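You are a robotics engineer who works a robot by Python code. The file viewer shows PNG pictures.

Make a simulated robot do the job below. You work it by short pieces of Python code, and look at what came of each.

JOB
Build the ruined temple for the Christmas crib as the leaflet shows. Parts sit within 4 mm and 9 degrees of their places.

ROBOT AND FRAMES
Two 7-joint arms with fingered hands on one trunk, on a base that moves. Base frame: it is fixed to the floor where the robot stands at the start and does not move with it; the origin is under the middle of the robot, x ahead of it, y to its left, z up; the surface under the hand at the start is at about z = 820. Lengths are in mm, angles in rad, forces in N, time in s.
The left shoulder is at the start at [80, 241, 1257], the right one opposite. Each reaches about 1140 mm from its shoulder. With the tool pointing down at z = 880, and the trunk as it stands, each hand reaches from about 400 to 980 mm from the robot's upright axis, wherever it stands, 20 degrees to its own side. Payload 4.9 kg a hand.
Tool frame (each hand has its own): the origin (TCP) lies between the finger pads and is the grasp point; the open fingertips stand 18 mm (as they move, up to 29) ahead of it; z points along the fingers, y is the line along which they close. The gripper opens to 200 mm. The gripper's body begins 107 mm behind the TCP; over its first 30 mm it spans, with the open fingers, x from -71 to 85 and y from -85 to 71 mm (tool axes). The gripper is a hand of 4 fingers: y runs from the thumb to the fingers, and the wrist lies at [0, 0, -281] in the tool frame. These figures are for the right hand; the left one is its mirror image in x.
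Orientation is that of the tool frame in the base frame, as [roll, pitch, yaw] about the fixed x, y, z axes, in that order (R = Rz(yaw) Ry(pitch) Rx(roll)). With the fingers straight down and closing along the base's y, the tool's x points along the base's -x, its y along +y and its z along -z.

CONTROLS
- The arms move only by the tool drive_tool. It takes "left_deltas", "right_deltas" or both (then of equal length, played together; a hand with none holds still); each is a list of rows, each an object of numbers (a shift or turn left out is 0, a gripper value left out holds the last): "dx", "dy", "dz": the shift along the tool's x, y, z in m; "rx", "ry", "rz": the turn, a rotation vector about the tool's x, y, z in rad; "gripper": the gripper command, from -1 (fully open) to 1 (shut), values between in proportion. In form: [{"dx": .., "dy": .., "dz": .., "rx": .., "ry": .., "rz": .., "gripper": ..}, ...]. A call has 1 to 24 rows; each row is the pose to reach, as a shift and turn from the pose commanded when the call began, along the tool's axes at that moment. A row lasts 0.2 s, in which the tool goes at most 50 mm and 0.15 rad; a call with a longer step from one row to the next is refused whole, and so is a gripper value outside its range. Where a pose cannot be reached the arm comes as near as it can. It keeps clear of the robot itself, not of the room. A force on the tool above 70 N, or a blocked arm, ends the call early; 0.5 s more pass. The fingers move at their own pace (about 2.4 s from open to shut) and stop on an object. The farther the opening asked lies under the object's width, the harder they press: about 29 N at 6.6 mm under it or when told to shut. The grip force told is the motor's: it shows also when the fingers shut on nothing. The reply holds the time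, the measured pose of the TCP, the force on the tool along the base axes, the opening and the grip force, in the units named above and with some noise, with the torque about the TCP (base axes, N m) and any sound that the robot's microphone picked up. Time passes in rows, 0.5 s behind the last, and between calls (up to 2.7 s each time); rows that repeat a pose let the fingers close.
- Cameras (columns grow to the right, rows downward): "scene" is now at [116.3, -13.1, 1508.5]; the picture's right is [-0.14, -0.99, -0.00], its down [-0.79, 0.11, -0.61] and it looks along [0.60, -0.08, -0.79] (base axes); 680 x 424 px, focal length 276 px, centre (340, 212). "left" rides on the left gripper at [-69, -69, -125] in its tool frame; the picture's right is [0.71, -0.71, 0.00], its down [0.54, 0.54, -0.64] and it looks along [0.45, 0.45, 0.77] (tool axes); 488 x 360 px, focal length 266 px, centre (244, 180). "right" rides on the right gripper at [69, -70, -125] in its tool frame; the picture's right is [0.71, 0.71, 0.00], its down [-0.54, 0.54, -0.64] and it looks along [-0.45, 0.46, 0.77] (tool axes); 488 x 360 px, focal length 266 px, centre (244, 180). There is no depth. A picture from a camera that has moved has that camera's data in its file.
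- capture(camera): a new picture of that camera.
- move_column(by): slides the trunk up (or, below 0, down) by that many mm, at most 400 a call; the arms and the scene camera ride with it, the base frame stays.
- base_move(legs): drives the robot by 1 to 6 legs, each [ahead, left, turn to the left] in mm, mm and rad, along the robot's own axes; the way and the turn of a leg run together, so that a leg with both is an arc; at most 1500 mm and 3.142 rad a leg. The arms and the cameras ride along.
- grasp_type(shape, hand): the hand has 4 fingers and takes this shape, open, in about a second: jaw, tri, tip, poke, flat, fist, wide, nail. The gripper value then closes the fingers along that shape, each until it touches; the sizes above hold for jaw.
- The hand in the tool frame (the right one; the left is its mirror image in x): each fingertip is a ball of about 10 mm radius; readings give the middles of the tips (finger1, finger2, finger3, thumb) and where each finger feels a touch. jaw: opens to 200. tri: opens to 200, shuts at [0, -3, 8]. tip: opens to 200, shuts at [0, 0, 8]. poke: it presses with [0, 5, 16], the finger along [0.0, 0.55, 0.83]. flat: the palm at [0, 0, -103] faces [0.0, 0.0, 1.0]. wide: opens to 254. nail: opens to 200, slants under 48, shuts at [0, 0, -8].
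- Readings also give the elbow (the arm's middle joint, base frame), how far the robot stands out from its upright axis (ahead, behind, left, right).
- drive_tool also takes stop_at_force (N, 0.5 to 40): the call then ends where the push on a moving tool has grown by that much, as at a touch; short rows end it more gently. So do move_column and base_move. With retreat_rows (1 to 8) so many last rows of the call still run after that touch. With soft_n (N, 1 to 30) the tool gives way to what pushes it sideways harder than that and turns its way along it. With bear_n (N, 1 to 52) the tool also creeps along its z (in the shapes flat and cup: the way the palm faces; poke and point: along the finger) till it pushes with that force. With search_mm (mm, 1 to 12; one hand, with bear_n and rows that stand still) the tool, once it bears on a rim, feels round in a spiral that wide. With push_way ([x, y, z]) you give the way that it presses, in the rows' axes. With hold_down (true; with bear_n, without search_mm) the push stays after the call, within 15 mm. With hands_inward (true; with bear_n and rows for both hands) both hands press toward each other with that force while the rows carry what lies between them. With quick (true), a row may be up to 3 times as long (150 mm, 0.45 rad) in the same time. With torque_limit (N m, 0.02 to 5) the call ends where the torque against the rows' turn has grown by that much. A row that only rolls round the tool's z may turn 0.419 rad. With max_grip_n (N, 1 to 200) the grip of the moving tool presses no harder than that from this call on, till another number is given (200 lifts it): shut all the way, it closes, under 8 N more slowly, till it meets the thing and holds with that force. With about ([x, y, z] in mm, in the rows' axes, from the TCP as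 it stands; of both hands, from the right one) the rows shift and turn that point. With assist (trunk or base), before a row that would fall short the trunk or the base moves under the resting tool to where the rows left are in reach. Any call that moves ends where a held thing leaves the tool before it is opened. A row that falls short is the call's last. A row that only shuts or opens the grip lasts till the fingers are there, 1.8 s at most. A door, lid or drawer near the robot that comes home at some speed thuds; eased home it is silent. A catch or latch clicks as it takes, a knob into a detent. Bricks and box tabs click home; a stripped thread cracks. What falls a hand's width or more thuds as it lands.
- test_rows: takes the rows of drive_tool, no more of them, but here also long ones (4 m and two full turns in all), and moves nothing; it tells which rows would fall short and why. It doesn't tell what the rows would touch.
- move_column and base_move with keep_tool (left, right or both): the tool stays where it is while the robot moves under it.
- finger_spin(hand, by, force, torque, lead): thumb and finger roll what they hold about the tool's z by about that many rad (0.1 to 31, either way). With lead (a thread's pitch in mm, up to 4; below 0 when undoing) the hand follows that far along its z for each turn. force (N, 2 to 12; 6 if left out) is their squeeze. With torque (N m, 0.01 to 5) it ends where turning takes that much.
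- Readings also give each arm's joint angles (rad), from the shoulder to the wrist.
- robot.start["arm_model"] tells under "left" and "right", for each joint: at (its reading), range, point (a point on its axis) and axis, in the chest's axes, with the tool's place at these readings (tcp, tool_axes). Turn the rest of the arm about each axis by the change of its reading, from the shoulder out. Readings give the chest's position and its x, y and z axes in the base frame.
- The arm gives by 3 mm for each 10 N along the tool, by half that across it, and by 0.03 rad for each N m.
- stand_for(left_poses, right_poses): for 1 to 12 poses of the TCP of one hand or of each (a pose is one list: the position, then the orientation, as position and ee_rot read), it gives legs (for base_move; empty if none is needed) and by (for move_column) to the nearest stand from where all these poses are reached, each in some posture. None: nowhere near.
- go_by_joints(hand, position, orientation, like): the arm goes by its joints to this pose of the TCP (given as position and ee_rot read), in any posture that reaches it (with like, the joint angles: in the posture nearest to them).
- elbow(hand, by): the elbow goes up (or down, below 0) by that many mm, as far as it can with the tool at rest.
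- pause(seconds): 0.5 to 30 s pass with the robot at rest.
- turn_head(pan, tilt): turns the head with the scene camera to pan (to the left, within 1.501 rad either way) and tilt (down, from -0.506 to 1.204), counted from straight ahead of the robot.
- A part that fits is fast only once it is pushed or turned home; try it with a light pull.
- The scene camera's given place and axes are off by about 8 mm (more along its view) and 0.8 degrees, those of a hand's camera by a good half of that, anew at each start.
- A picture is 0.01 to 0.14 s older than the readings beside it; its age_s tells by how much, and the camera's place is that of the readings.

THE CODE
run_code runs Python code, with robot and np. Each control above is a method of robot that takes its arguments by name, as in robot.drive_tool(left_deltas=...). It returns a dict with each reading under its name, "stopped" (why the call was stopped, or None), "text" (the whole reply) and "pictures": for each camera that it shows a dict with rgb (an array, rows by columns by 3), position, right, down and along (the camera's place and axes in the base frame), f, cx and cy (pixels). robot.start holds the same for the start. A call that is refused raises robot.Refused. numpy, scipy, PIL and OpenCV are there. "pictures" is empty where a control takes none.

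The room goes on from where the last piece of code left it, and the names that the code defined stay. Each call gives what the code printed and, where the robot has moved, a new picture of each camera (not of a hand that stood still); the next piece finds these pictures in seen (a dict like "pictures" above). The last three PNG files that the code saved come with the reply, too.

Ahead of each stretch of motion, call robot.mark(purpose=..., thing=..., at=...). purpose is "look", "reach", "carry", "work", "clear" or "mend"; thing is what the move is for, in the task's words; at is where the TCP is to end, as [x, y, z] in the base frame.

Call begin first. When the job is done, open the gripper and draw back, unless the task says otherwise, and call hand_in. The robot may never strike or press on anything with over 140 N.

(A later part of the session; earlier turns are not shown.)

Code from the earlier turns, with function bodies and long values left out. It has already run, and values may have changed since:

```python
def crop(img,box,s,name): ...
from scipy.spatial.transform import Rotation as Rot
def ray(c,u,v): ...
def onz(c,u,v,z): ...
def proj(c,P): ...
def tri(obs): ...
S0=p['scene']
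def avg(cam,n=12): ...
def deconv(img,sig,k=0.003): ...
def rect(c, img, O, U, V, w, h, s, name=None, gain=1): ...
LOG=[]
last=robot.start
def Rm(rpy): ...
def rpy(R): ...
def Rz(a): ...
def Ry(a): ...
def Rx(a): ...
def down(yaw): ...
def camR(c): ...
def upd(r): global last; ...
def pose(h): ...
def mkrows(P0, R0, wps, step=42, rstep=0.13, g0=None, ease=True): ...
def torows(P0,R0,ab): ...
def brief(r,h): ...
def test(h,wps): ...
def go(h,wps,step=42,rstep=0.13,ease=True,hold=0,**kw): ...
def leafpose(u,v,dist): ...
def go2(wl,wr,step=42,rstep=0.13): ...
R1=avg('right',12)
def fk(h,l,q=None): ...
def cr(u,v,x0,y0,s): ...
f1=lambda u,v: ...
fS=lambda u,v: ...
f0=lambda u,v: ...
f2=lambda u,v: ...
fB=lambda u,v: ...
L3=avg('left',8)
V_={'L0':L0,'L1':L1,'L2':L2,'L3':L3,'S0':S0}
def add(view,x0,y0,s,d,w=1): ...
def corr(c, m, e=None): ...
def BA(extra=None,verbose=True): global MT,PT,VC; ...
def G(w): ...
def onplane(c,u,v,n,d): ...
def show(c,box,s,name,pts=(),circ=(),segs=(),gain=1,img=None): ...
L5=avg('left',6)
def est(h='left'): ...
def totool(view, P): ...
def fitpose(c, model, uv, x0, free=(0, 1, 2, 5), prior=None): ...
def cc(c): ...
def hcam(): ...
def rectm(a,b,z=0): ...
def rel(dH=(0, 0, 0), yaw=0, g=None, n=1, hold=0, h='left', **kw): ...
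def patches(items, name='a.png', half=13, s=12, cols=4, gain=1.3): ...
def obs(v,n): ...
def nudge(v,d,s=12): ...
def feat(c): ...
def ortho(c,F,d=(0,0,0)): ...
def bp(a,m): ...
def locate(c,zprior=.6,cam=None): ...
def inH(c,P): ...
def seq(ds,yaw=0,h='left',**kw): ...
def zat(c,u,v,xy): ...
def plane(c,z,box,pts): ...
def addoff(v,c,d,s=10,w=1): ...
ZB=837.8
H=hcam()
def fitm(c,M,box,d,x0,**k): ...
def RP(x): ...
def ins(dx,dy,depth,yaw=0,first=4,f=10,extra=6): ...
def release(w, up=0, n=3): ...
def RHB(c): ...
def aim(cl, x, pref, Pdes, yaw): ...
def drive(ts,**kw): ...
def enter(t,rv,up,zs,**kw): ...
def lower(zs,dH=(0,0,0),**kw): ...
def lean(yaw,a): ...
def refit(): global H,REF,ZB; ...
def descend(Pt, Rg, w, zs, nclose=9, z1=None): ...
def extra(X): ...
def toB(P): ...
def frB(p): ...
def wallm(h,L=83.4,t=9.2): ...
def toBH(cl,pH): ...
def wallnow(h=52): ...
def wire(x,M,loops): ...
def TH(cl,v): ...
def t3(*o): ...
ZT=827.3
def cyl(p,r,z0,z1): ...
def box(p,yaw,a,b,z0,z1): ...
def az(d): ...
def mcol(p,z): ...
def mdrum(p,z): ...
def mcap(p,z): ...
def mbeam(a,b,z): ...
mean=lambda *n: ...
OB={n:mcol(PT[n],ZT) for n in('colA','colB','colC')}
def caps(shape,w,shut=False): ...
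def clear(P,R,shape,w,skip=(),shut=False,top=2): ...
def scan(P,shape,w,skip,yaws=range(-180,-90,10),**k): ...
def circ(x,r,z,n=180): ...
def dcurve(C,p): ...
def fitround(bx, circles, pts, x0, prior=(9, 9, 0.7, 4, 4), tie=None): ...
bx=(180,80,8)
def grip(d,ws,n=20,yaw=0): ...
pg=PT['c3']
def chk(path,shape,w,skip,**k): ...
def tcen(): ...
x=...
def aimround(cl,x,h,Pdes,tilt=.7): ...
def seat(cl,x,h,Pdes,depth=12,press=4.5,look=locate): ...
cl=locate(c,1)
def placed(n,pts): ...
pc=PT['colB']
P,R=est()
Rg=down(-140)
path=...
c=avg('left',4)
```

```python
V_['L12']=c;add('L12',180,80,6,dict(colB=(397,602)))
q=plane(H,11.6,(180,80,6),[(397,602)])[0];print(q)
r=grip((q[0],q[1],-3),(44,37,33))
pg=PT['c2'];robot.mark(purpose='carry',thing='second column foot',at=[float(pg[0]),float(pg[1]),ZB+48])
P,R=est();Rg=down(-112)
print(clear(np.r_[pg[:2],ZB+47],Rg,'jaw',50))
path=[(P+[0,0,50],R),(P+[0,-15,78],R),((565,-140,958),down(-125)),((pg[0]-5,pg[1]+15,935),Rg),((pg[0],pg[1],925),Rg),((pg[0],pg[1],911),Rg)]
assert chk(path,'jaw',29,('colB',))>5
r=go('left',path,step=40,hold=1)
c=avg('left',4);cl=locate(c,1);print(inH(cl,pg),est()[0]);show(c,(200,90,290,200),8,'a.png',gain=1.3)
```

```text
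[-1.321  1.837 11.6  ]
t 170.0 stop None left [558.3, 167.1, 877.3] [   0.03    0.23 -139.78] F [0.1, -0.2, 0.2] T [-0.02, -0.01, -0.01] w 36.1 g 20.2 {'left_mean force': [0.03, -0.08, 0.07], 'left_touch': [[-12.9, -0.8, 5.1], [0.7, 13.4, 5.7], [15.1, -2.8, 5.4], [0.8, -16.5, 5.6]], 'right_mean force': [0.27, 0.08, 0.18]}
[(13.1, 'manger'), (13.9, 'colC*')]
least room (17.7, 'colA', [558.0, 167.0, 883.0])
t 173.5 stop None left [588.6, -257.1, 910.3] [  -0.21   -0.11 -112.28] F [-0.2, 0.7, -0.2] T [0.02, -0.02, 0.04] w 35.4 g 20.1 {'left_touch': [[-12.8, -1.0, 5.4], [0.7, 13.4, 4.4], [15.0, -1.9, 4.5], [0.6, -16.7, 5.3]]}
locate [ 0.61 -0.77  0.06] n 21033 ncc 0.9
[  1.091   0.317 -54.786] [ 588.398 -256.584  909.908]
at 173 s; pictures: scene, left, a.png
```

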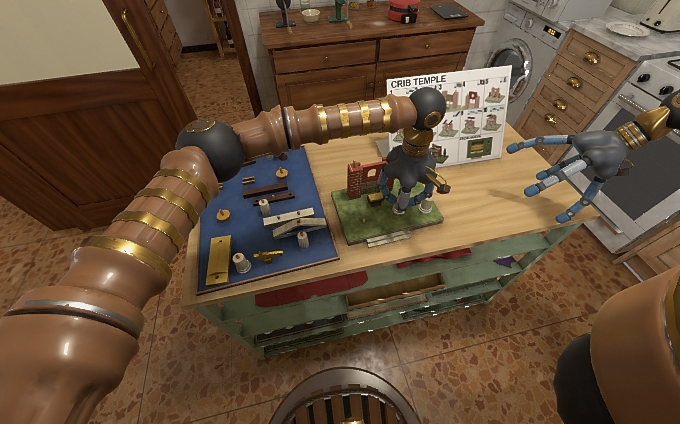

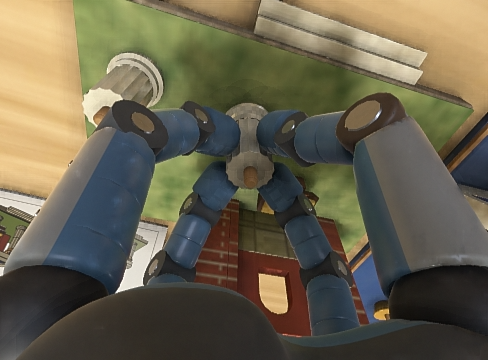

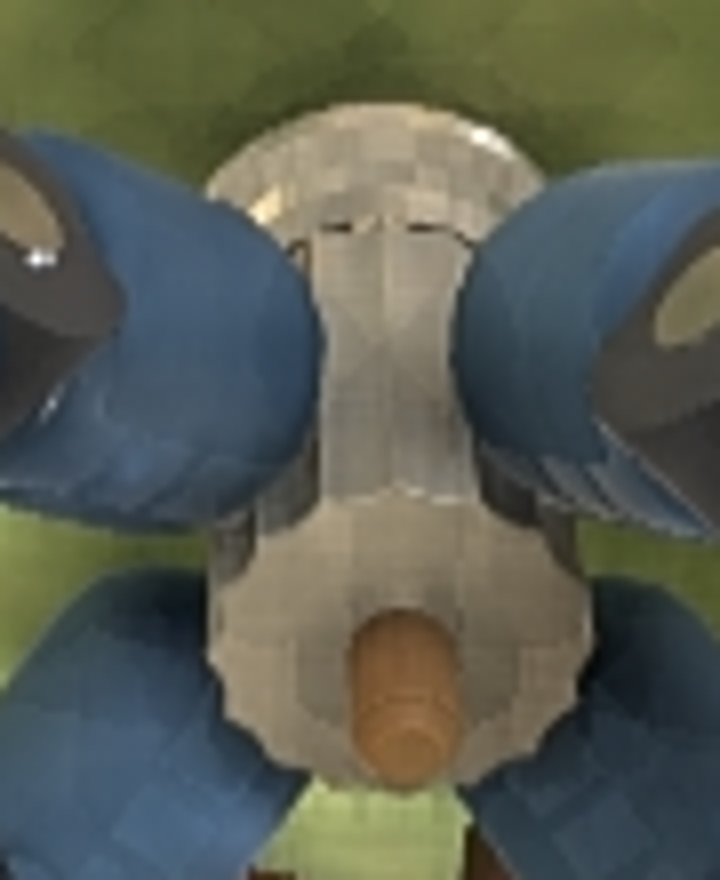

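```python
bx=(200,90,8)
x=fitround(bx,[(14.3,0,[(395,488),(206,650),(596,640),(270,760),(535,750)]),(19.4,-52.3,[(382,101),(210,180),(545,178)])],[(12,(407,755))],[0,0,5.5,0,0],prior=(9,9,1.5,4,4),tie=tcen())
robot.mark(purpose='work',thing='second column foot onto its peg',at=[float(pg[0]),float(pg[1]),ZB+48])
ok=seat(cl,x,52.3,pg,press=3.5)
c=avg('left',3);cl=locate(c,1);print(inH(cl,pg),x[:3]+RP(x)@[0,0,-52.3])
```

```text
fit [-1.42 -1.34  5.9   1.2  -0.99  0.  ] res [-0.3 -0.2 -0.  -0.  -0.1  0.2 -0.1 -0.2  0.2  0.2 -0.1  0.4]
shift [ 2.19  1.13 -8.42] turn [-0.7   0.73  0.  ]
t 175.3 stop None left [589.5, -259.3, 896.4] [  -1.07    0.74 -112.33] F [0.2, -1.0, 0.4] T [0.02, -0.02, 0.0] w 35.4 g 20.1 {'left_mean force': [0.02, -0.3, 0.11], 'left_touch': [[-13.5, -1.0, 5.1], [2.1, 12.6, 4.0], [15.4, -2.4, 5.0], [1.1, -16.3, 5.2]], 'right_mean force': [-0.08, 0.07, 0.13]}
t 176.6 stop None left [589.1, -259.8, 890.8] [  -1.07    0.74 -112.33] F [-0.6, -1.0, 13.1] T [0.02, 0.05, -0.01] w 36.1 g 20.0 {'left_mean force': [0.01, -1.23, 13.47], 'left_touch': [[-12.7, -1.1, 5.0], [2.1, 12.7, 4.7], [14.6, -1.6, 5.0], [0.5, -16.3, 5.7]], 'right_mean force': [-0.3, -0.15, 0.0]}
[ 588.752 -258.998  891.073]
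locate [ 1.19 -1.41 -0.51] n 19599 ncc 0.86
[ -0.961  -1.162 -36.003] [ -0.513  -0.245 -46.378]
at 177 s; pictures: scene, left
```

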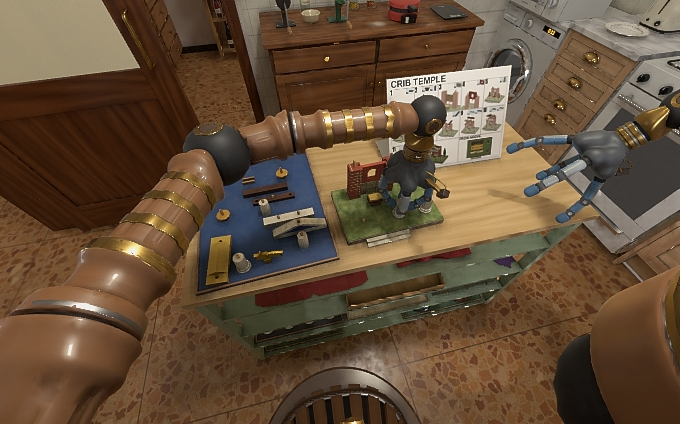

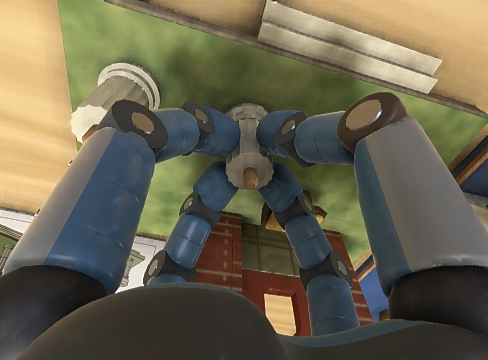

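```python
placed('colB',mcol(PT['c2'],ZB))
robot.mark(purpose='clear',thing='second column foot',at=[589,-259,935])
r=release(50,6.5)
pc=PT['colA'];robot.mark(purpose='reach',thing='third column foot',at=[float(pc[0]),float(pc[1]),ZT+50])
P,R=est();Rg=down(-128)
path=[(P+[0,0,30],R),(P+[-10,30,50],R),((pc[0]+8,pc[1]-25,940),Rg),((pc[0],pc[1],920),Rg),((pc[0],pc[1],ZT+49),Rg)]
assert chk(path,'jaw',50,('colA','colB*'))>3
r=go('left',path,step=40,hold=1)
c=avg('left',4);show(c,(200,90,290,200),6,'a.png',gain=1.3,pts=[proj(cc(c),pc)]);print(inH(cc(c),pc))
```

```text
t 177.9 stop None left [588.5, -258.6, 892.3] [  -1.07    0.74 -112.33] F [0.0, 0.1, 0.1] T [0.0, 0.02, 0.01] w 50.3 g 0.0 {}
least room (11.1, 'comet', [488.0, 198.0, 876.0])
t 182.0 stop None left [485.9, 195.4, 875.4] [   0.03   -0.11 -127.69] F [0.1, -0.3, 0.8] T [-0.02, -0.02, 0.0] w 50.2 g 0.0 {}
[-4.058  1.611 16.718]
at 182 s; pictures: scene, left, a.png
```

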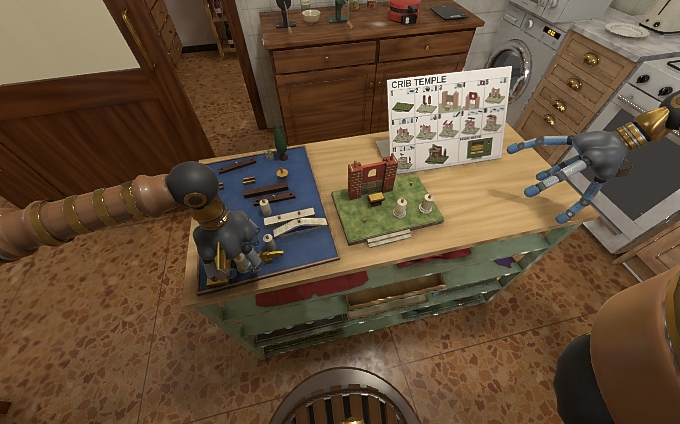

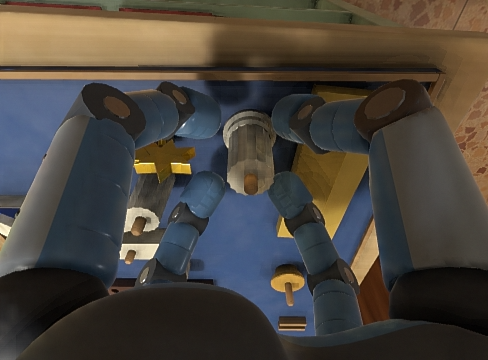

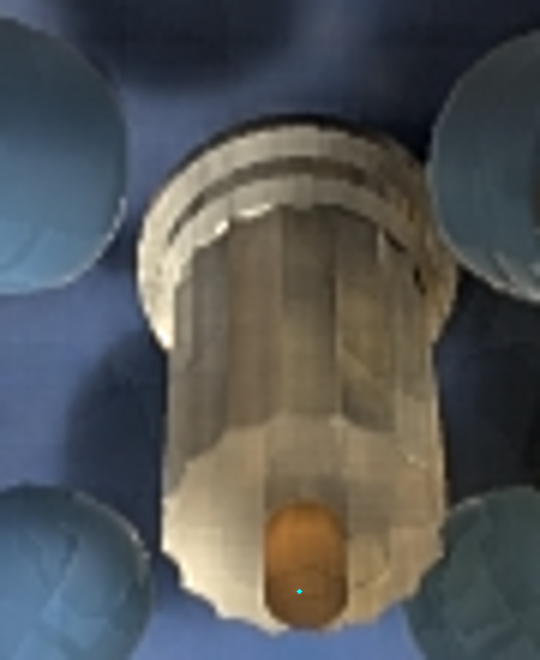

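```python
V_['L13']=c;add('L13',200,90,6,dict(colA=(306,603)))
q=plane(H,16.4,(200,90,6),[(306,603)])[0];print(q)
d=(q[0],q[1],.5);r=seq([d+(G(50),),d+(G(44),),d+(G(37),),d+(G(33),),d+(1,),d+(1,)],max_grip_n=20);assert r['left_grasp_force']>12
pg=PT['c1'];robot.mark(purpose='carry',thing='third column foot',at=[float(pg[0]),float(pg[1]),ZB+48])
P,R=est();Rg=down(-149)
print(clear(np.r_[pg[:2],ZB+47],Rg,'jaw',50))
path=[(P+[0,0,50],R),(P+[5,-15,76],R),((555,-60,950),down(-145)),((pg[0]-3,pg[1]+12,935),Rg),((pg[0],pg[1],925),Rg),((pg[0],pg[1],911),Rg)]
assert chk(path,'jaw',29,('colA',))>5
r=go('left',path,step=40,hold=1)
c=avg('left',4);cl=locate(c,1);print(inH(cl,pg),est()[0]);show(c,(200,90,290,200),8,'a.png',gain=1.3)
```

```text
[-5.74  2.39 16.4 ]
t 184.3 stop None left [490.1, 197.2, 875.0] [   0.03   -0.11 -127.69] F [0.4, -0.3, -0.2] T [0.03, 0.01, 0.02] w 37.5 g 20.1 {'left_mean force': [0.06, -0.33, -0.01], 'left_touch': [[-15.2, 0.0, 3.8], [1.2, 12.4, 3.9], [13.0, -0.1, 4.8], [-0.9, -15.6, 4.5]], 'right_mean force': [-0.07, -0.14, -0.05]}
[(15.3, 'manger'), (15.3, 'pierL')]
least room (7.0, 'comet', [490.0, 197.0, 881.0])
t 187.6 stop None left [574.7, -146.5, 910.0] [   0.09    0.17 -149.06] F [-0.3, 0.7, -0.1] T [-0.02, 0.02, -0.02] w 37.7 g 19.9 {'left_touch': [[-13.4, 0.5, 3.9], [0.4, 11.7, 4.3], [12.9, -0.7, 3.7], [-0.9, -16.2, 5.2]]}
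locate [-0.35 -1.19 -0.79] n 20515 ncc 0.91
[  0.965   2.884 -54.883] [ 575.19  -145.492  910.259]
at 188 s; pictures: scene, left, a.png
```

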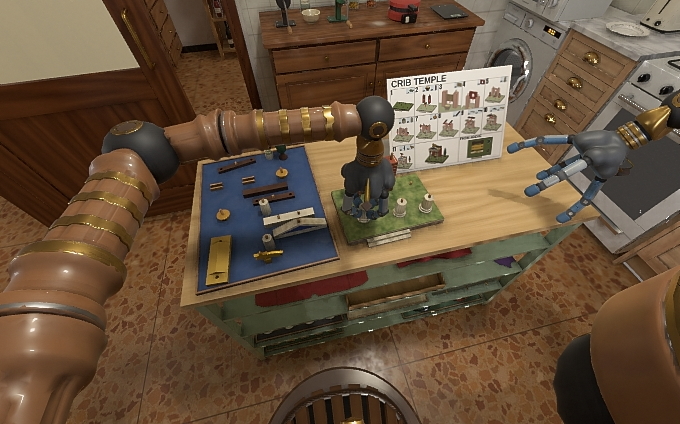

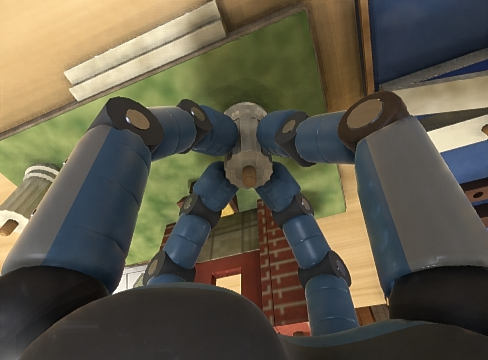

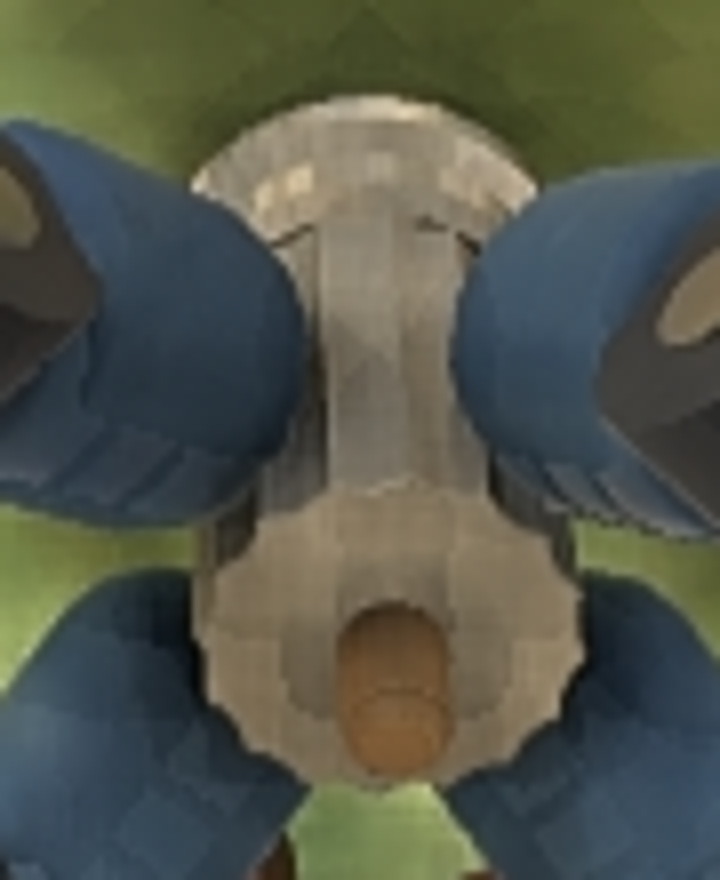

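```python
x=fitround(bx,[(14.3,0,[(407,480),(199,628),(584,650),(245,745),(500,765)]),(19.4,-52.3,[(368,95),(197,176),(536,182)])],[(12,(396,745))],[0,0,6.5,0,0],prior=(9,9,1.5,4,4),tie=tcen())
robot.mark(purpose='work',thing='third column foot onto its peg',at=[float(pg[0]),float(pg[1]),ZB+48])
ok=seat(cl,x,52.3,pg,press=3.5)
c=avg('left',3);cl=locate(c,1);print(inH(cl,pg),x[:3]+RP(x)@[0,0,-52.3])
it=[]
for v in('L3','L5','L9','L11'):
    it.append((v,V_[v]['img'],*proj(VC[v],[928,130.5,845])))
patches(it,half=28,s=6,gain=0)
cr_=R1;ur=proj(cr_,[916,84,890]);patches([('right',deconv(R1['img'],.9)[::-1,::-1],488-ur[0],360-ur[1]),('S0',S0['rgb'],*proj(VC['S0'],[916,84,890])),('L3',L3['img'],*proj(VC['L3'],[916,84,890])),('L5',L5['img'],*proj(VC['L5'],[916,84,880]))],half=42,s=4,gain=1.8,name='b.png')
```

```text
fit [-0.1  -1.63  6.59  1.98 -0.95  0.  ] res [-0.6 -0.6 -0.3 -0.1  0.2  0.4 -0.2 -0.5  0.5  0.5 -0.1  0.8]
shift [ 0.62  3.85 -9.22] turn [-1.44  0.53 -0.01]
t 189.4 stop None left [577.7, -149.8, 897.5] [  -1.52    0.46 -149.06] F [-1.8, 0.5, 0.4] T [0.0, 0.09, 0.02] w 37.7 g 19.8 {'left_mean force': [-1.22, 0.32, 1.43], 'left_touch': [[-14.0, 0.3, 4.0], [-0.2, 12.6, 3.8], [13.4, 0.3, 3.4], [-1.1, -15.4, 4.7]], 'right_mean force': [-0.27, -0.04, -0.14]}
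t 190.6 stop None left [575.6, -149.3, 889.8] [  -1.52    0.57 -149.06] F [-4.9, 1.1, 6.8] T [0.05, 0.11, -0.01] w 38.1 g 20.2 {'left_mean force': [-3.54, 1.51, 5.97], 'left_touch': [[-15.2, 0.6, 3.5], [-0.4, 12.5, 4.0], [13.3, 0.3, 4.0], [-1.0, -15.8, 4.8]], 'right_mean force': [-0.06, -0.03, -0.37]}
[ 575.86  -148.642  890.753]
locate [ 1.64 -2.11 -1.56] n 19274 ncc 0.88
[  0.946  -1.274 -35.39 ] [  0.766   0.177 -45.67 ]
at 191 s; pictures: scene, left, a.png, b.png
```

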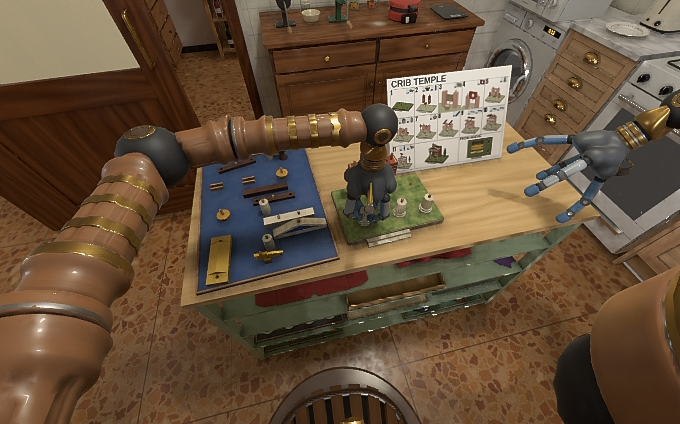

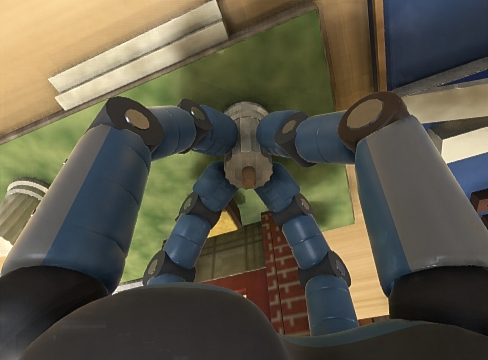

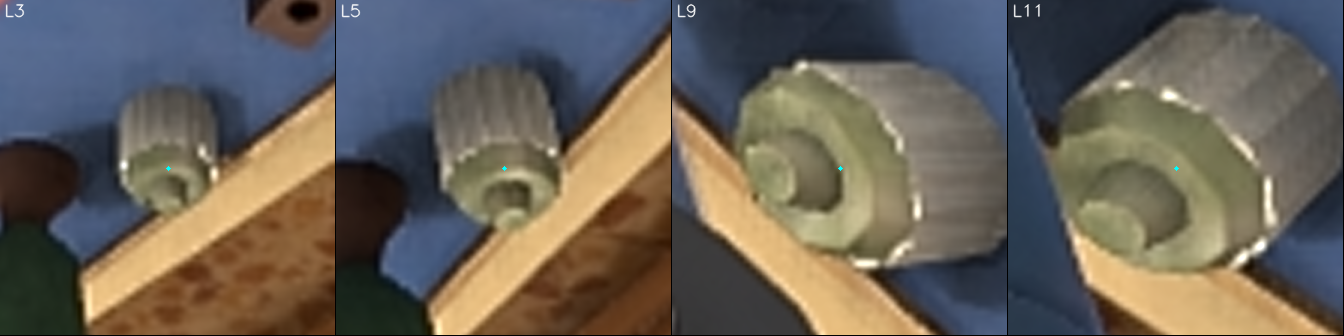

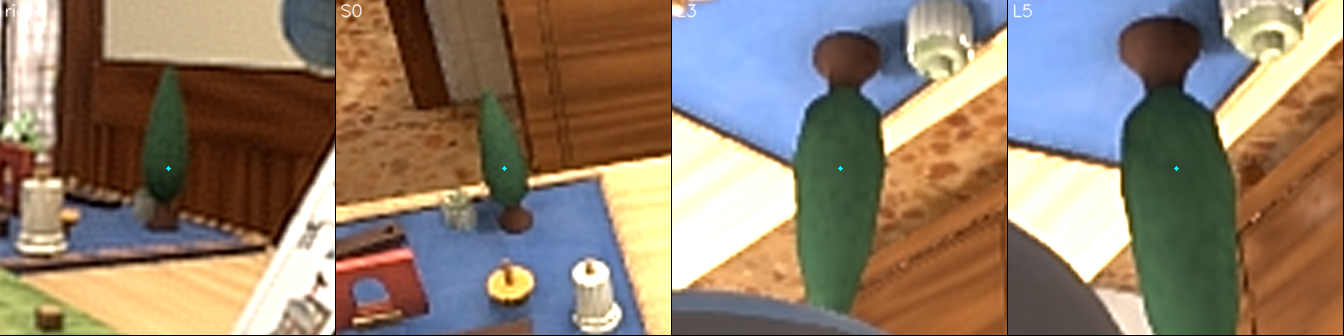

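```python
placed('colA',mcol(PT['c1'],ZB))
o=[(VC[v],)+tuple(proj(VC[v],[928,130.5,845])+np.array(d)/6) for v,d in(('L9',(-70,2)),('L11',(-66,60)),('L5',(5,49)),('L3',(2,35)))]
pst=tri(o);print(pst);pst=pst[0]
OB['cyp']=np.vstack([cyl((916,84),rr,z,z+8) for z,rr in zip(np.arange(ZT,ZT+150,8),[16,12,10,13,18,20,20.5,20.5,20,19,18,16.5,15,13,11,9,7,5,3])])
for n in('drumA','drumB'): print(n);scan([*PT[n][:2],ZT+46],'jaw',50,(n,))
for n in('c1','c2'): print(n);scan([*PT[n][:2],ZB+52+44],'jaw',50,('colA*' if n=='c1' else 'colB*',))
```

```text
(array([927.159, 130.798, 859.28 ]), [array([-0.4,  0.2]), array([ 1.5, -0.9]), array([0.7, 0.2]), array([-0.4,  0.2])])
drumA
[(-180, (7.5, 'arch')), (-170, (7.6, 'arch')), (-160, (7.6, 'arch')), (-150, (7.6, 'arch')), (-140, (6.9, 'arch')), (-130, (7.9, 'arch')), (-120, (7.5, 'beamA')), (-110, (7.8, 'beamA')), (-100, (7.5, 'arch'))]
drumB
[(-180, (-12.3, 'ped')), (-170, (-11.7, 'ped')), (-160, (-11.0, 'ped')), (-150, (-7.9, 'ped')), (-140, (-4.7, 'ped')), (-130, (-0.2, 'ped')), (-120, (-2.5, 'ped')), (-110, (-6.5, 'ped')), (-100, (-9.6, 'ped'))]
c1
[(-180, (12.3, 'pierL')), (-170, (12.0, 'pierL')), (-160, (13.5, 'pierL')), (-150, (19.4, 'pierL')), (-140, (29.0, 'pierL')), (-130, (40.1, 'pierL')), (-120, (30.6, 'pierL')), (-110, (20.8, 'pierL')), (-100, (14.5, 'pierL'))]
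c2
[(-180, (12.6, 'pierR')), (-170, (12.3, 'pierR')), (-160, (13.8, 'pierR')), (-150, (18.5, 'pierR')), (-140, (27.6, 'pierR')), (-130, (38.5, 'pierR')), (-120, (32.6, 'pierR')), (-110, (22.4, 'pierR')), (-100, (15.0, 'pierR'))]
at 191 s; pictures: none, as the robot has not moved
```

```python
print([(y,w,clear(np.r_[PT['drumB'][:2],ZT+48],down(y),'jaw',w,('drumB',),top=1)) for y in(-131,-128,-125) for w in(40,44)])
robot.mark(purpose='clear',thing='third column foot',at=[576,-149,935])
r=release(48,3)
pc=PT['drumA'];robot.mark(purpose='reach',thing='upper column drum',at=[float(pc[0]),float(pc[1]),ZT+47])
P,R=est();Rg=down(-135)
path=[(P+[0,0,32],R),(P+[3,30,48],R),((620,40,940),Rg),((pc[0]-5,pc[1]-12,932),Rg),((pc[0],pc[1],915),Rg),((pc[0],pc[1],ZT+47),Rg)]
assert chk(path,'jaw',48,('drumA','colA*'))>3
r=go('left',path,step=40,hold=1)
c=avg('left',4);show(c,(200,90,290,200),8,'a.png',gain=1.3,pts=[proj(cc(c),pc)]);print(inH(cc(c),pc))
```

```text
[(-131, 40, [(2.9, 'ped')]), (-131, 44, [(1.9, 'ped')]), (-128, 40, [(4.2, 'ped')]), (-128, 44, [(3.1, 'ped')]), (-125, 40, [(3.4, 'ped')]), (-125, 44, [(2.3, 'ped')])]
t 191.9 stop None left [579.3, -150.4, 890.0] [  -1.41    0.57 -149.06] F [0.2, 0.1, -0.7] T [0.01, 0.0, -0.02] w 47.5 g 0.0 {}
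least room (8.4, 'arch', [669.0, 141.0, 874.0])
t 194.7 stop None left [666.5, 143.5, 877.7] [   0.26    0.17 -135.02] F [0.2, 0.4, 0.6] T [0.0, -0.02, 0.01] w 47.6 g 0.0 {}
[ 0.06   4.919 11.506]
at 195 s; pictures: scene, left, a.png
```

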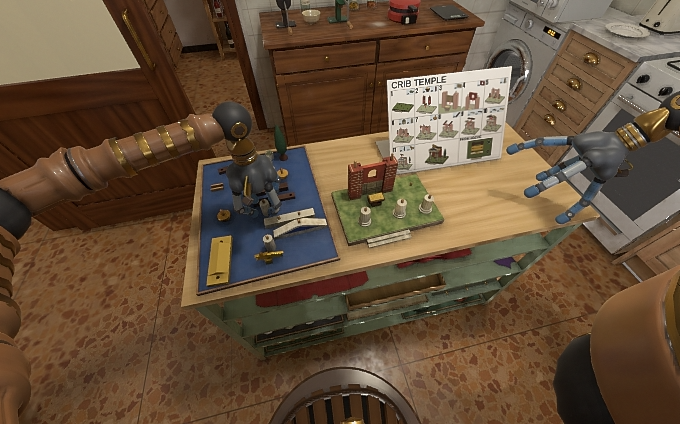

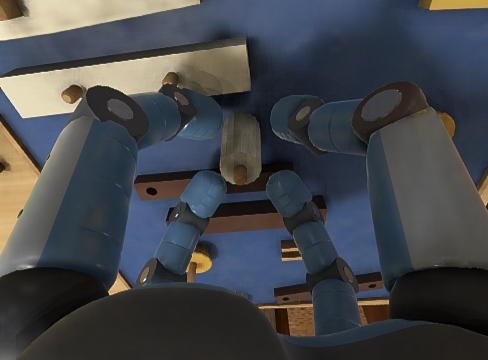

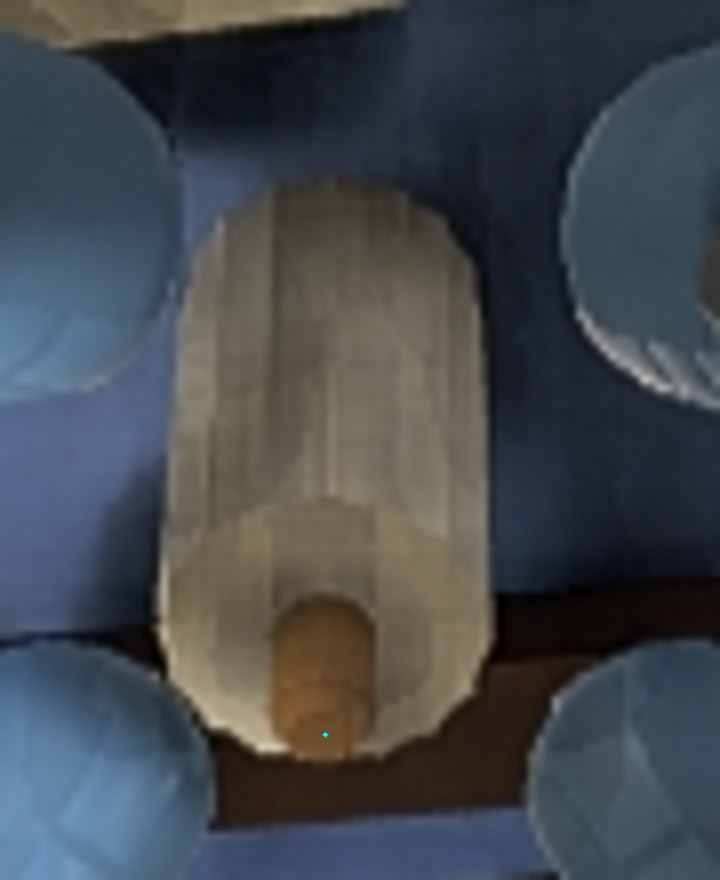

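```python
V_['L14']=c;add('L14',*bx,dict(drumA=(323,733)))
top=plane(H,-.8,bx,[(330,497),(159,610),(493,635),(330,760)]);print(top.mean(0),np.linalg.norm(top[1]-top[2])/2,np.linalg.norm(top[0]-top[3])/2,plane(H,11.2,bx,[(323,733)]),plane(H,-50,bx,[(335,175),(176,320),(485,320)]))
q=plane(H,11.2,bx,[(323,733)])[0]
d=(q[0],q[1],-3.5);r=seq([d+(G(48),),d+(G(42),),d+(G(35),),d+(G(31),),d+(1,),d+(1,)],max_grip_n=20);assert r['left_grasp_force']>12
pg=PT['c2']+[0,0,52.3];robot.mark(purpose='carry',thing='upper column drum',at=[float(pg[0]),float(pg[1]),ZB+97])
P,R=est();Rg=down(-130)
path=[(P+[0,0,55],R),(P+[-25,-40,100],R),((575,-140,985),Rg),((pg[0]-5,pg[1]+15,982),Rg),((pg[0],pg[1],973),Rg),((pg[0],pg[1],960),Rg)]
assert chk(path,'jaw',27,('drumA',))>5
r=go('left',path,step=40,hold=1)
c=avg('left',4);cl=locate(c,1);print(inH(cl,pg),est()[0]);show(c,(200,70,290,200),8,'a.png',gain=1.3,pts=[proj(cl,pg)])
```

```text
[ 0.182  4.682 -0.8  ] 12.77500978217154 12.610397626834473 [[ 0.121  5.115 11.2  ]] [[  9.943  -5.356 -50.   ]
 [ 10.281  15.694 -50.   ]
 [-10.372  -4.929 -50.   ]]
t 197.0 stop None left [672.0, 139.4, 873.2] [   0.26    0.17 -135.02] F [-0.5, 0.4, -0.7] T [0.05, -0.02, 0.0] w 36.7 g 19.5 {'left_mean force': [-0.01, -0.05, 0.0], 'left_touch': [[-13.1, -2.7, 4.1], [-0.7, 10.3, 4.3], [13.2, 0.2, 4.7], [1.5, -15.3, 5.5]], 'right_mean force': [-0.04, 0.02, 0.25]}
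least room (18.8, 'beamA', [672.0, 139.0, 879.0])
t 200.3 stop None left [589.7, -260.7, 957.9] [  -0.32   -0.23 -130.15] F [-0.5, 1.0, -0.3] T [0.02, 0.03, 0.02] w 36.8 g 20.1 {'left_touch': [[-12.5, -2.3, 4.4], [-0.9, 11.8, 4.0], [13.1, -0.2, 3.8], [0.4, -15.6, 5.7]]}
locate [ 2.6  -0.51 -1.22] n 23066 ncc 0.94
[ -2.526  -1.751 -50.415] [ 587.986 -260.643  958.421]
at 200 s; pictures: scene, left, a.png
```

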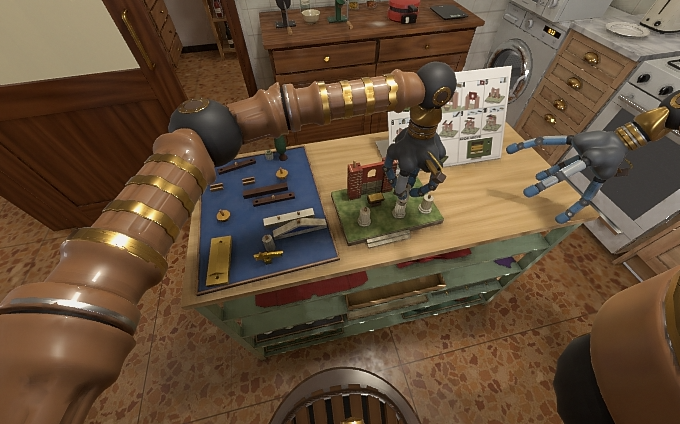

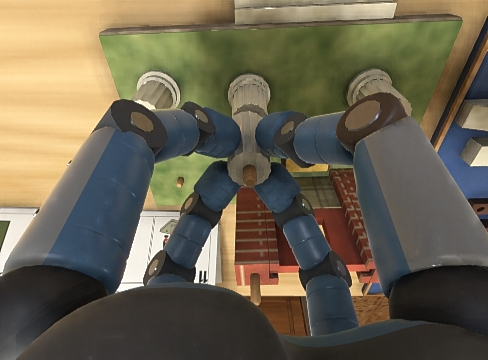

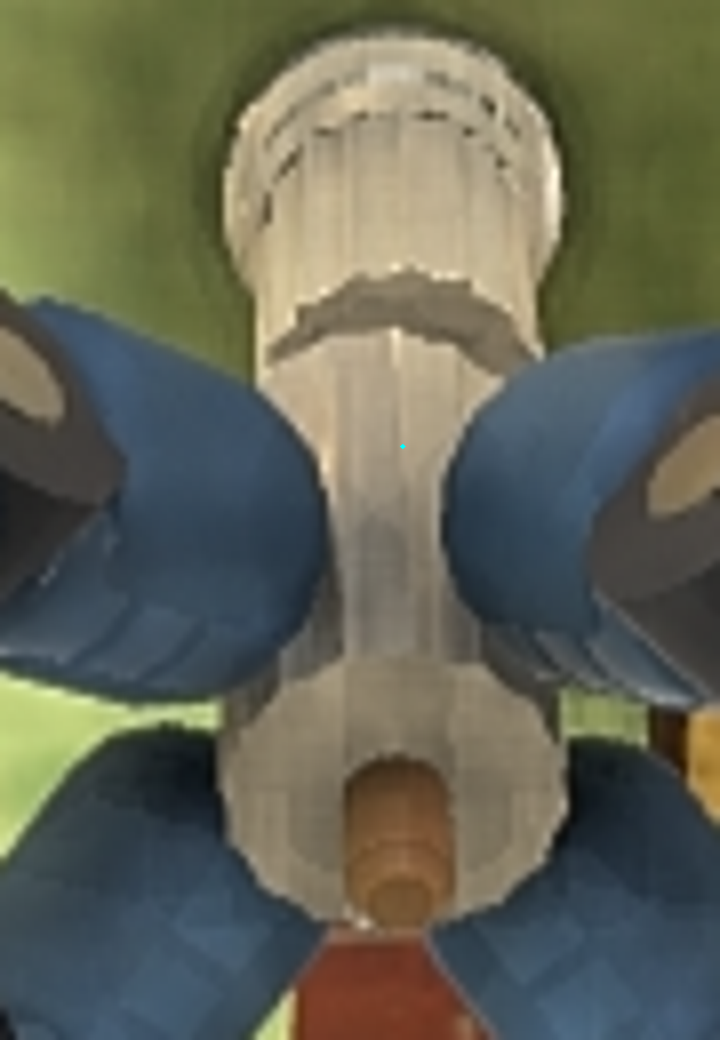

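```python
bx=(200,70,8)
x=fitround(bx,[(12.7,0,[(395,652),(222,790),(570,800),(300,912),(490,905)]),(14.3,-49,[(395,326),(270,362),(500,377)])],[(12,(400,900))],[0,0,5.5,0,0],prior=(9,9,1.5,4,4),tie=tcen())
zt=inH(cl,pg)[2]-12
xt=fitround(bx,[(14.3,0,[(403,265),(270,352),(540,365),(330,290),(470,285)])],[],[-2,-2,zt,0,0],prior=(9,9,.01,.01,.01));print(inH(cl,pg))
def fromH(cl,pH): return cl['position']+(np.asarray(pH)-H['position'])@RHB(cl)
pt=fromH(cl,xt[:3]+[0,0,12]);print(pt-pg);pt=(pt+pg)/2
robot.mark(purpose='work',thing='drum onto the column foot',at=[float(pg[0]),float(pg[1]),ZB+97])
ok=seat(cl,x,49,pt,press=3.5)
c=avg('left',3);cl=locate(c,1);print(inH(cl,pg),x[:3]+RP(x)@[0,0,-49]);show(c,(200,70,290,200),4,'a.png',gain=1.3)
```

```text
fit [-0.34 -1.83  5.84  1.25 -0.53  0.  ] res [-0.3 -0.2  0.1  0.3 -0.1 -0.   0.1  0.   0.2  0.3  0.   0.2]
fit [ -4.12  -0.35 -62.42   0.     0.     0.  ] res [ 0.5 -0.2 -0.2 -0.3 -0.1]
[ -2.526  -1.751 -50.415]
[ 2.098  0.309 -0.017]
shift [-3.04  0.14 -7.28] turn [-0.56  0.52  0.01]
t 201.8 stop None left [591.7, -257.1, 946.6] [  -0.66    0.17 -129.75] F [-0.3, -0.4, 0.3] T [-0.01, 0.03, 0.03] w 36.8 g 19.9 {'left_mean force': [0.01, -0.1, -0.56], 'left_touch': [[-12.4, -0.1, 3.9], [-1.1, 10.9, 3.1], [12.4, -0.3, 4.4], [1.3, -15.5, 4.4]], 'right_mean force': [-0.02, 0.08, 0.2]}
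t 203.2 stop None left [590.9, -259.2, 941.6] [  -0.61    0.17 -129.75] F [-1.8, -1.5, 14.9] T [0.03, 0.07, 0.0] w 37.2 g 20.0 {'left_mean force': [-2.34, -1.15, 15.07], 'left_touch': [[-12.0, -1.3, 4.4], [-0.7, 10.6, 3.5], [13.4, -0.4, 3.5], [1.3, -15.5, 4.6]], 'right_mean force': [0.24, -0.09, -0.19]}
[ 590.646 -257.968  941.792]
locate [ 1.03 -1.2  -0.38] n 23423 ncc 0.93
[  1.777  -1.941 -34.431] [  0.116  -0.765 -43.143]
at 203 s; pictures: scene, left, a.png
```

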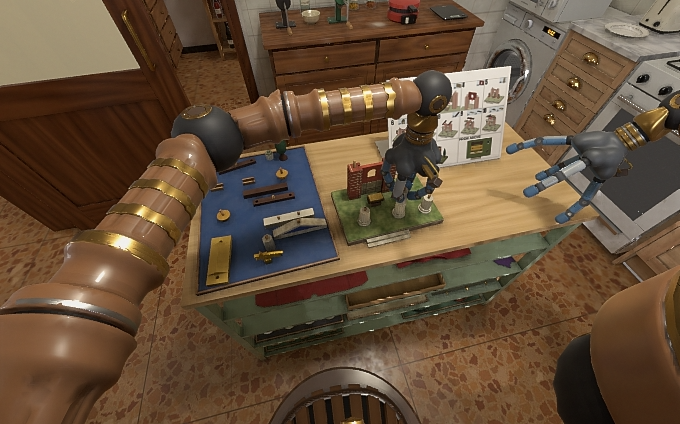

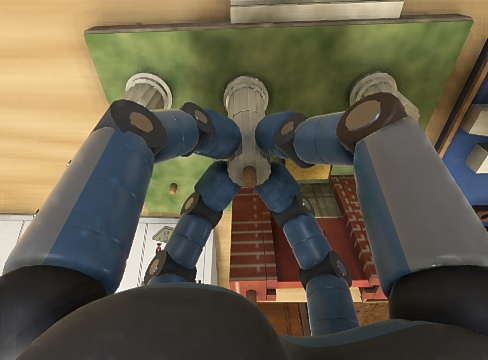

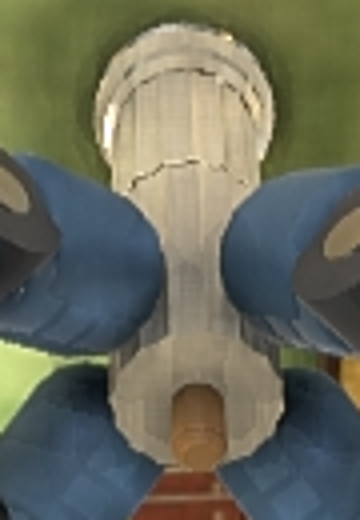

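```python
HF,HD=54.3,50.5
OB['colB*']=mcol(PT['c2'],ZB);placed('drumA',mdrum(PT['c2'],ZB+HF))
robot.mark(purpose='clear',thing='upper column drum',at=[591,-258,985])
r=release(43,7)
pc=PT['drumB'];robot.mark(purpose='reach',thing='second upper drum',at=[float(pc[0]),float(pc[1]),ZT+48])
P,R=est();Rg=down(-128)
path=[(P+[0,0,32],R),(P+[-8,30,46],R),((545,-60,960),Rg),((pc[0],pc[1]-10,925),Rg),((pc[0],pc[1],ZT+78),Rg)]
assert chk(path,'jaw',43,('drumB','drumA*'))>3
r=go('left',path,step=40,hold=1)
c=avg('left',4);show(c,(200,80,290,190),6,'a.png',gain=1.3,pts=[proj(cc(c),pc)]);print(inH(cc(c),pc))
```

```text
t 204.7 stop None left [590.6, -256.7, 942.7] [  -0.66    0.17 -129.75] F [0.3, 0.2, -0.1] T [-0.02, -0.01, 0.0] w 42.5 g 0.0 {}
least room (23.1, 'ped', [535.0, 34.0, 905.0])
t 207.4 stop None left [536.5, 33.8, 908.4] [  -0.38    0.11 -128.32] F [-0.5, -0.3, -0.4] T [-0.02, 0.0, -0.01] w 42.4 g 0.0 {}
[  2.077  -0.215 -18.87 ]
at 207 s; pictures: scene, left, a.png
```

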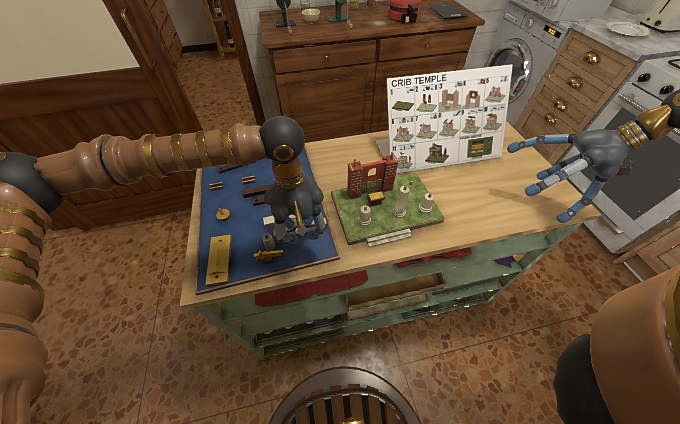

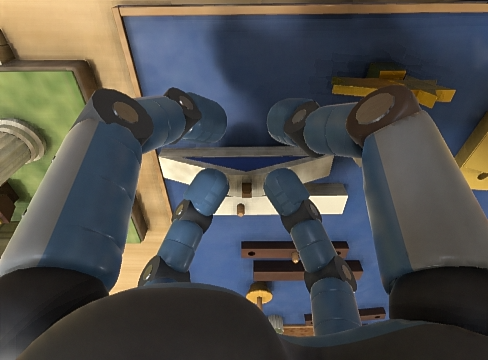

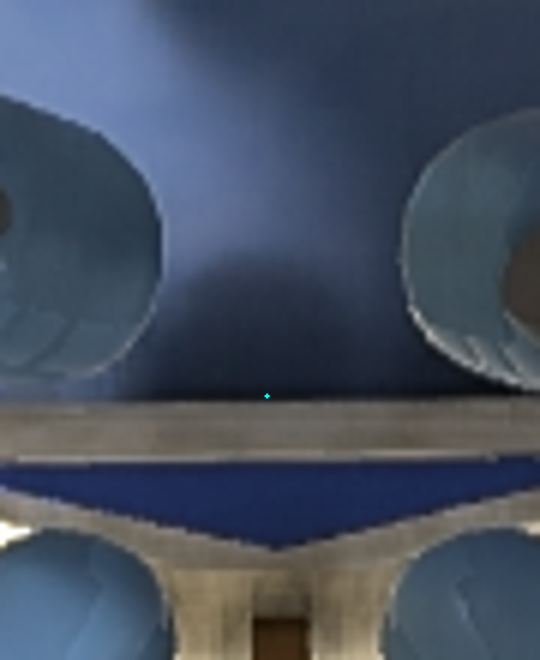

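```python
base=set(robot.start.keys())
for l in LOG:
    if 176<l['clock']<190: print(l['clock'],l['left_position'],l['left_joint angles'],l['left_elbow'],l['chest position'],{k:v for k,v in l.items() if k not in base and 'touch' not in k and 'mean' not in k and 'allow' not in k})
print(set(k for l in LOG for k in l)-base)
V_['L15']=c
cs_=avg('scene',6)
crop(cs_['rgb'],(230,190,340,280),8,'a.png')
show(V_['L13'],(100,120,230,270),6,'b.png',gain=1.6);show(c,(280,50,470,200),5,'c.png',gain=1.8)
```

```text
176.6 [589.1, -259.8, 890.8] [-0.119, 1.419, -1.559, 1.37, 1.426, -1.567, 1.1] [513.7, 150.5, 1186.8] [2.1, -4.1, 1256.2] {}
177.9 [588.5, -258.6, 892.3] [-0.117, 1.419, -1.557, 1.374, 1.426, -1.571, 1.103] [513.7, 150.5, 1186.8] [5.3, -4.5, 1254.3] {}
182.0 [485.9, 195.4, 875.4] [1.009, 1.384, -1.749, 2.334, 1.311, -1.569, 0.682] [350.4, 586.9, 1167.5] [3.5, -2.6, 1255.4] {}
184.3 [490.1, 197.2, 875.0] [1.014, 1.388, -1.744, 2.323, 1.316, -1.569, 0.667] [347.7, 590.9, 1168.2] [3.6, -2.6, 1255.4] {}
187.6 [574.7, -146.5, 910.0] [0.157, 1.443, -1.587, 1.719, 1.435, -1.573, 0.531] [525.5, 267.9, 1195.3] [4.9, -2.9, 1255.3] {}
189.4 [577.7, -149.8, 897.5] [0.131, 1.433, -1.597, 1.676, 1.433, -1.583, 0.515] [525.4, 255.1, 1192.7] [4.8, -3.1, 1255.3] {}
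{'the left tool went since the first touch', 'left_mean force', 'left_touch', 'right_mean force', "right joints allow a turn about the tool's z of", 'stopped in row 6 (left hand)', "left joints allow a turn about the tool's z of"}
at 207 s; pictures: a.png, b.png, c.png
```

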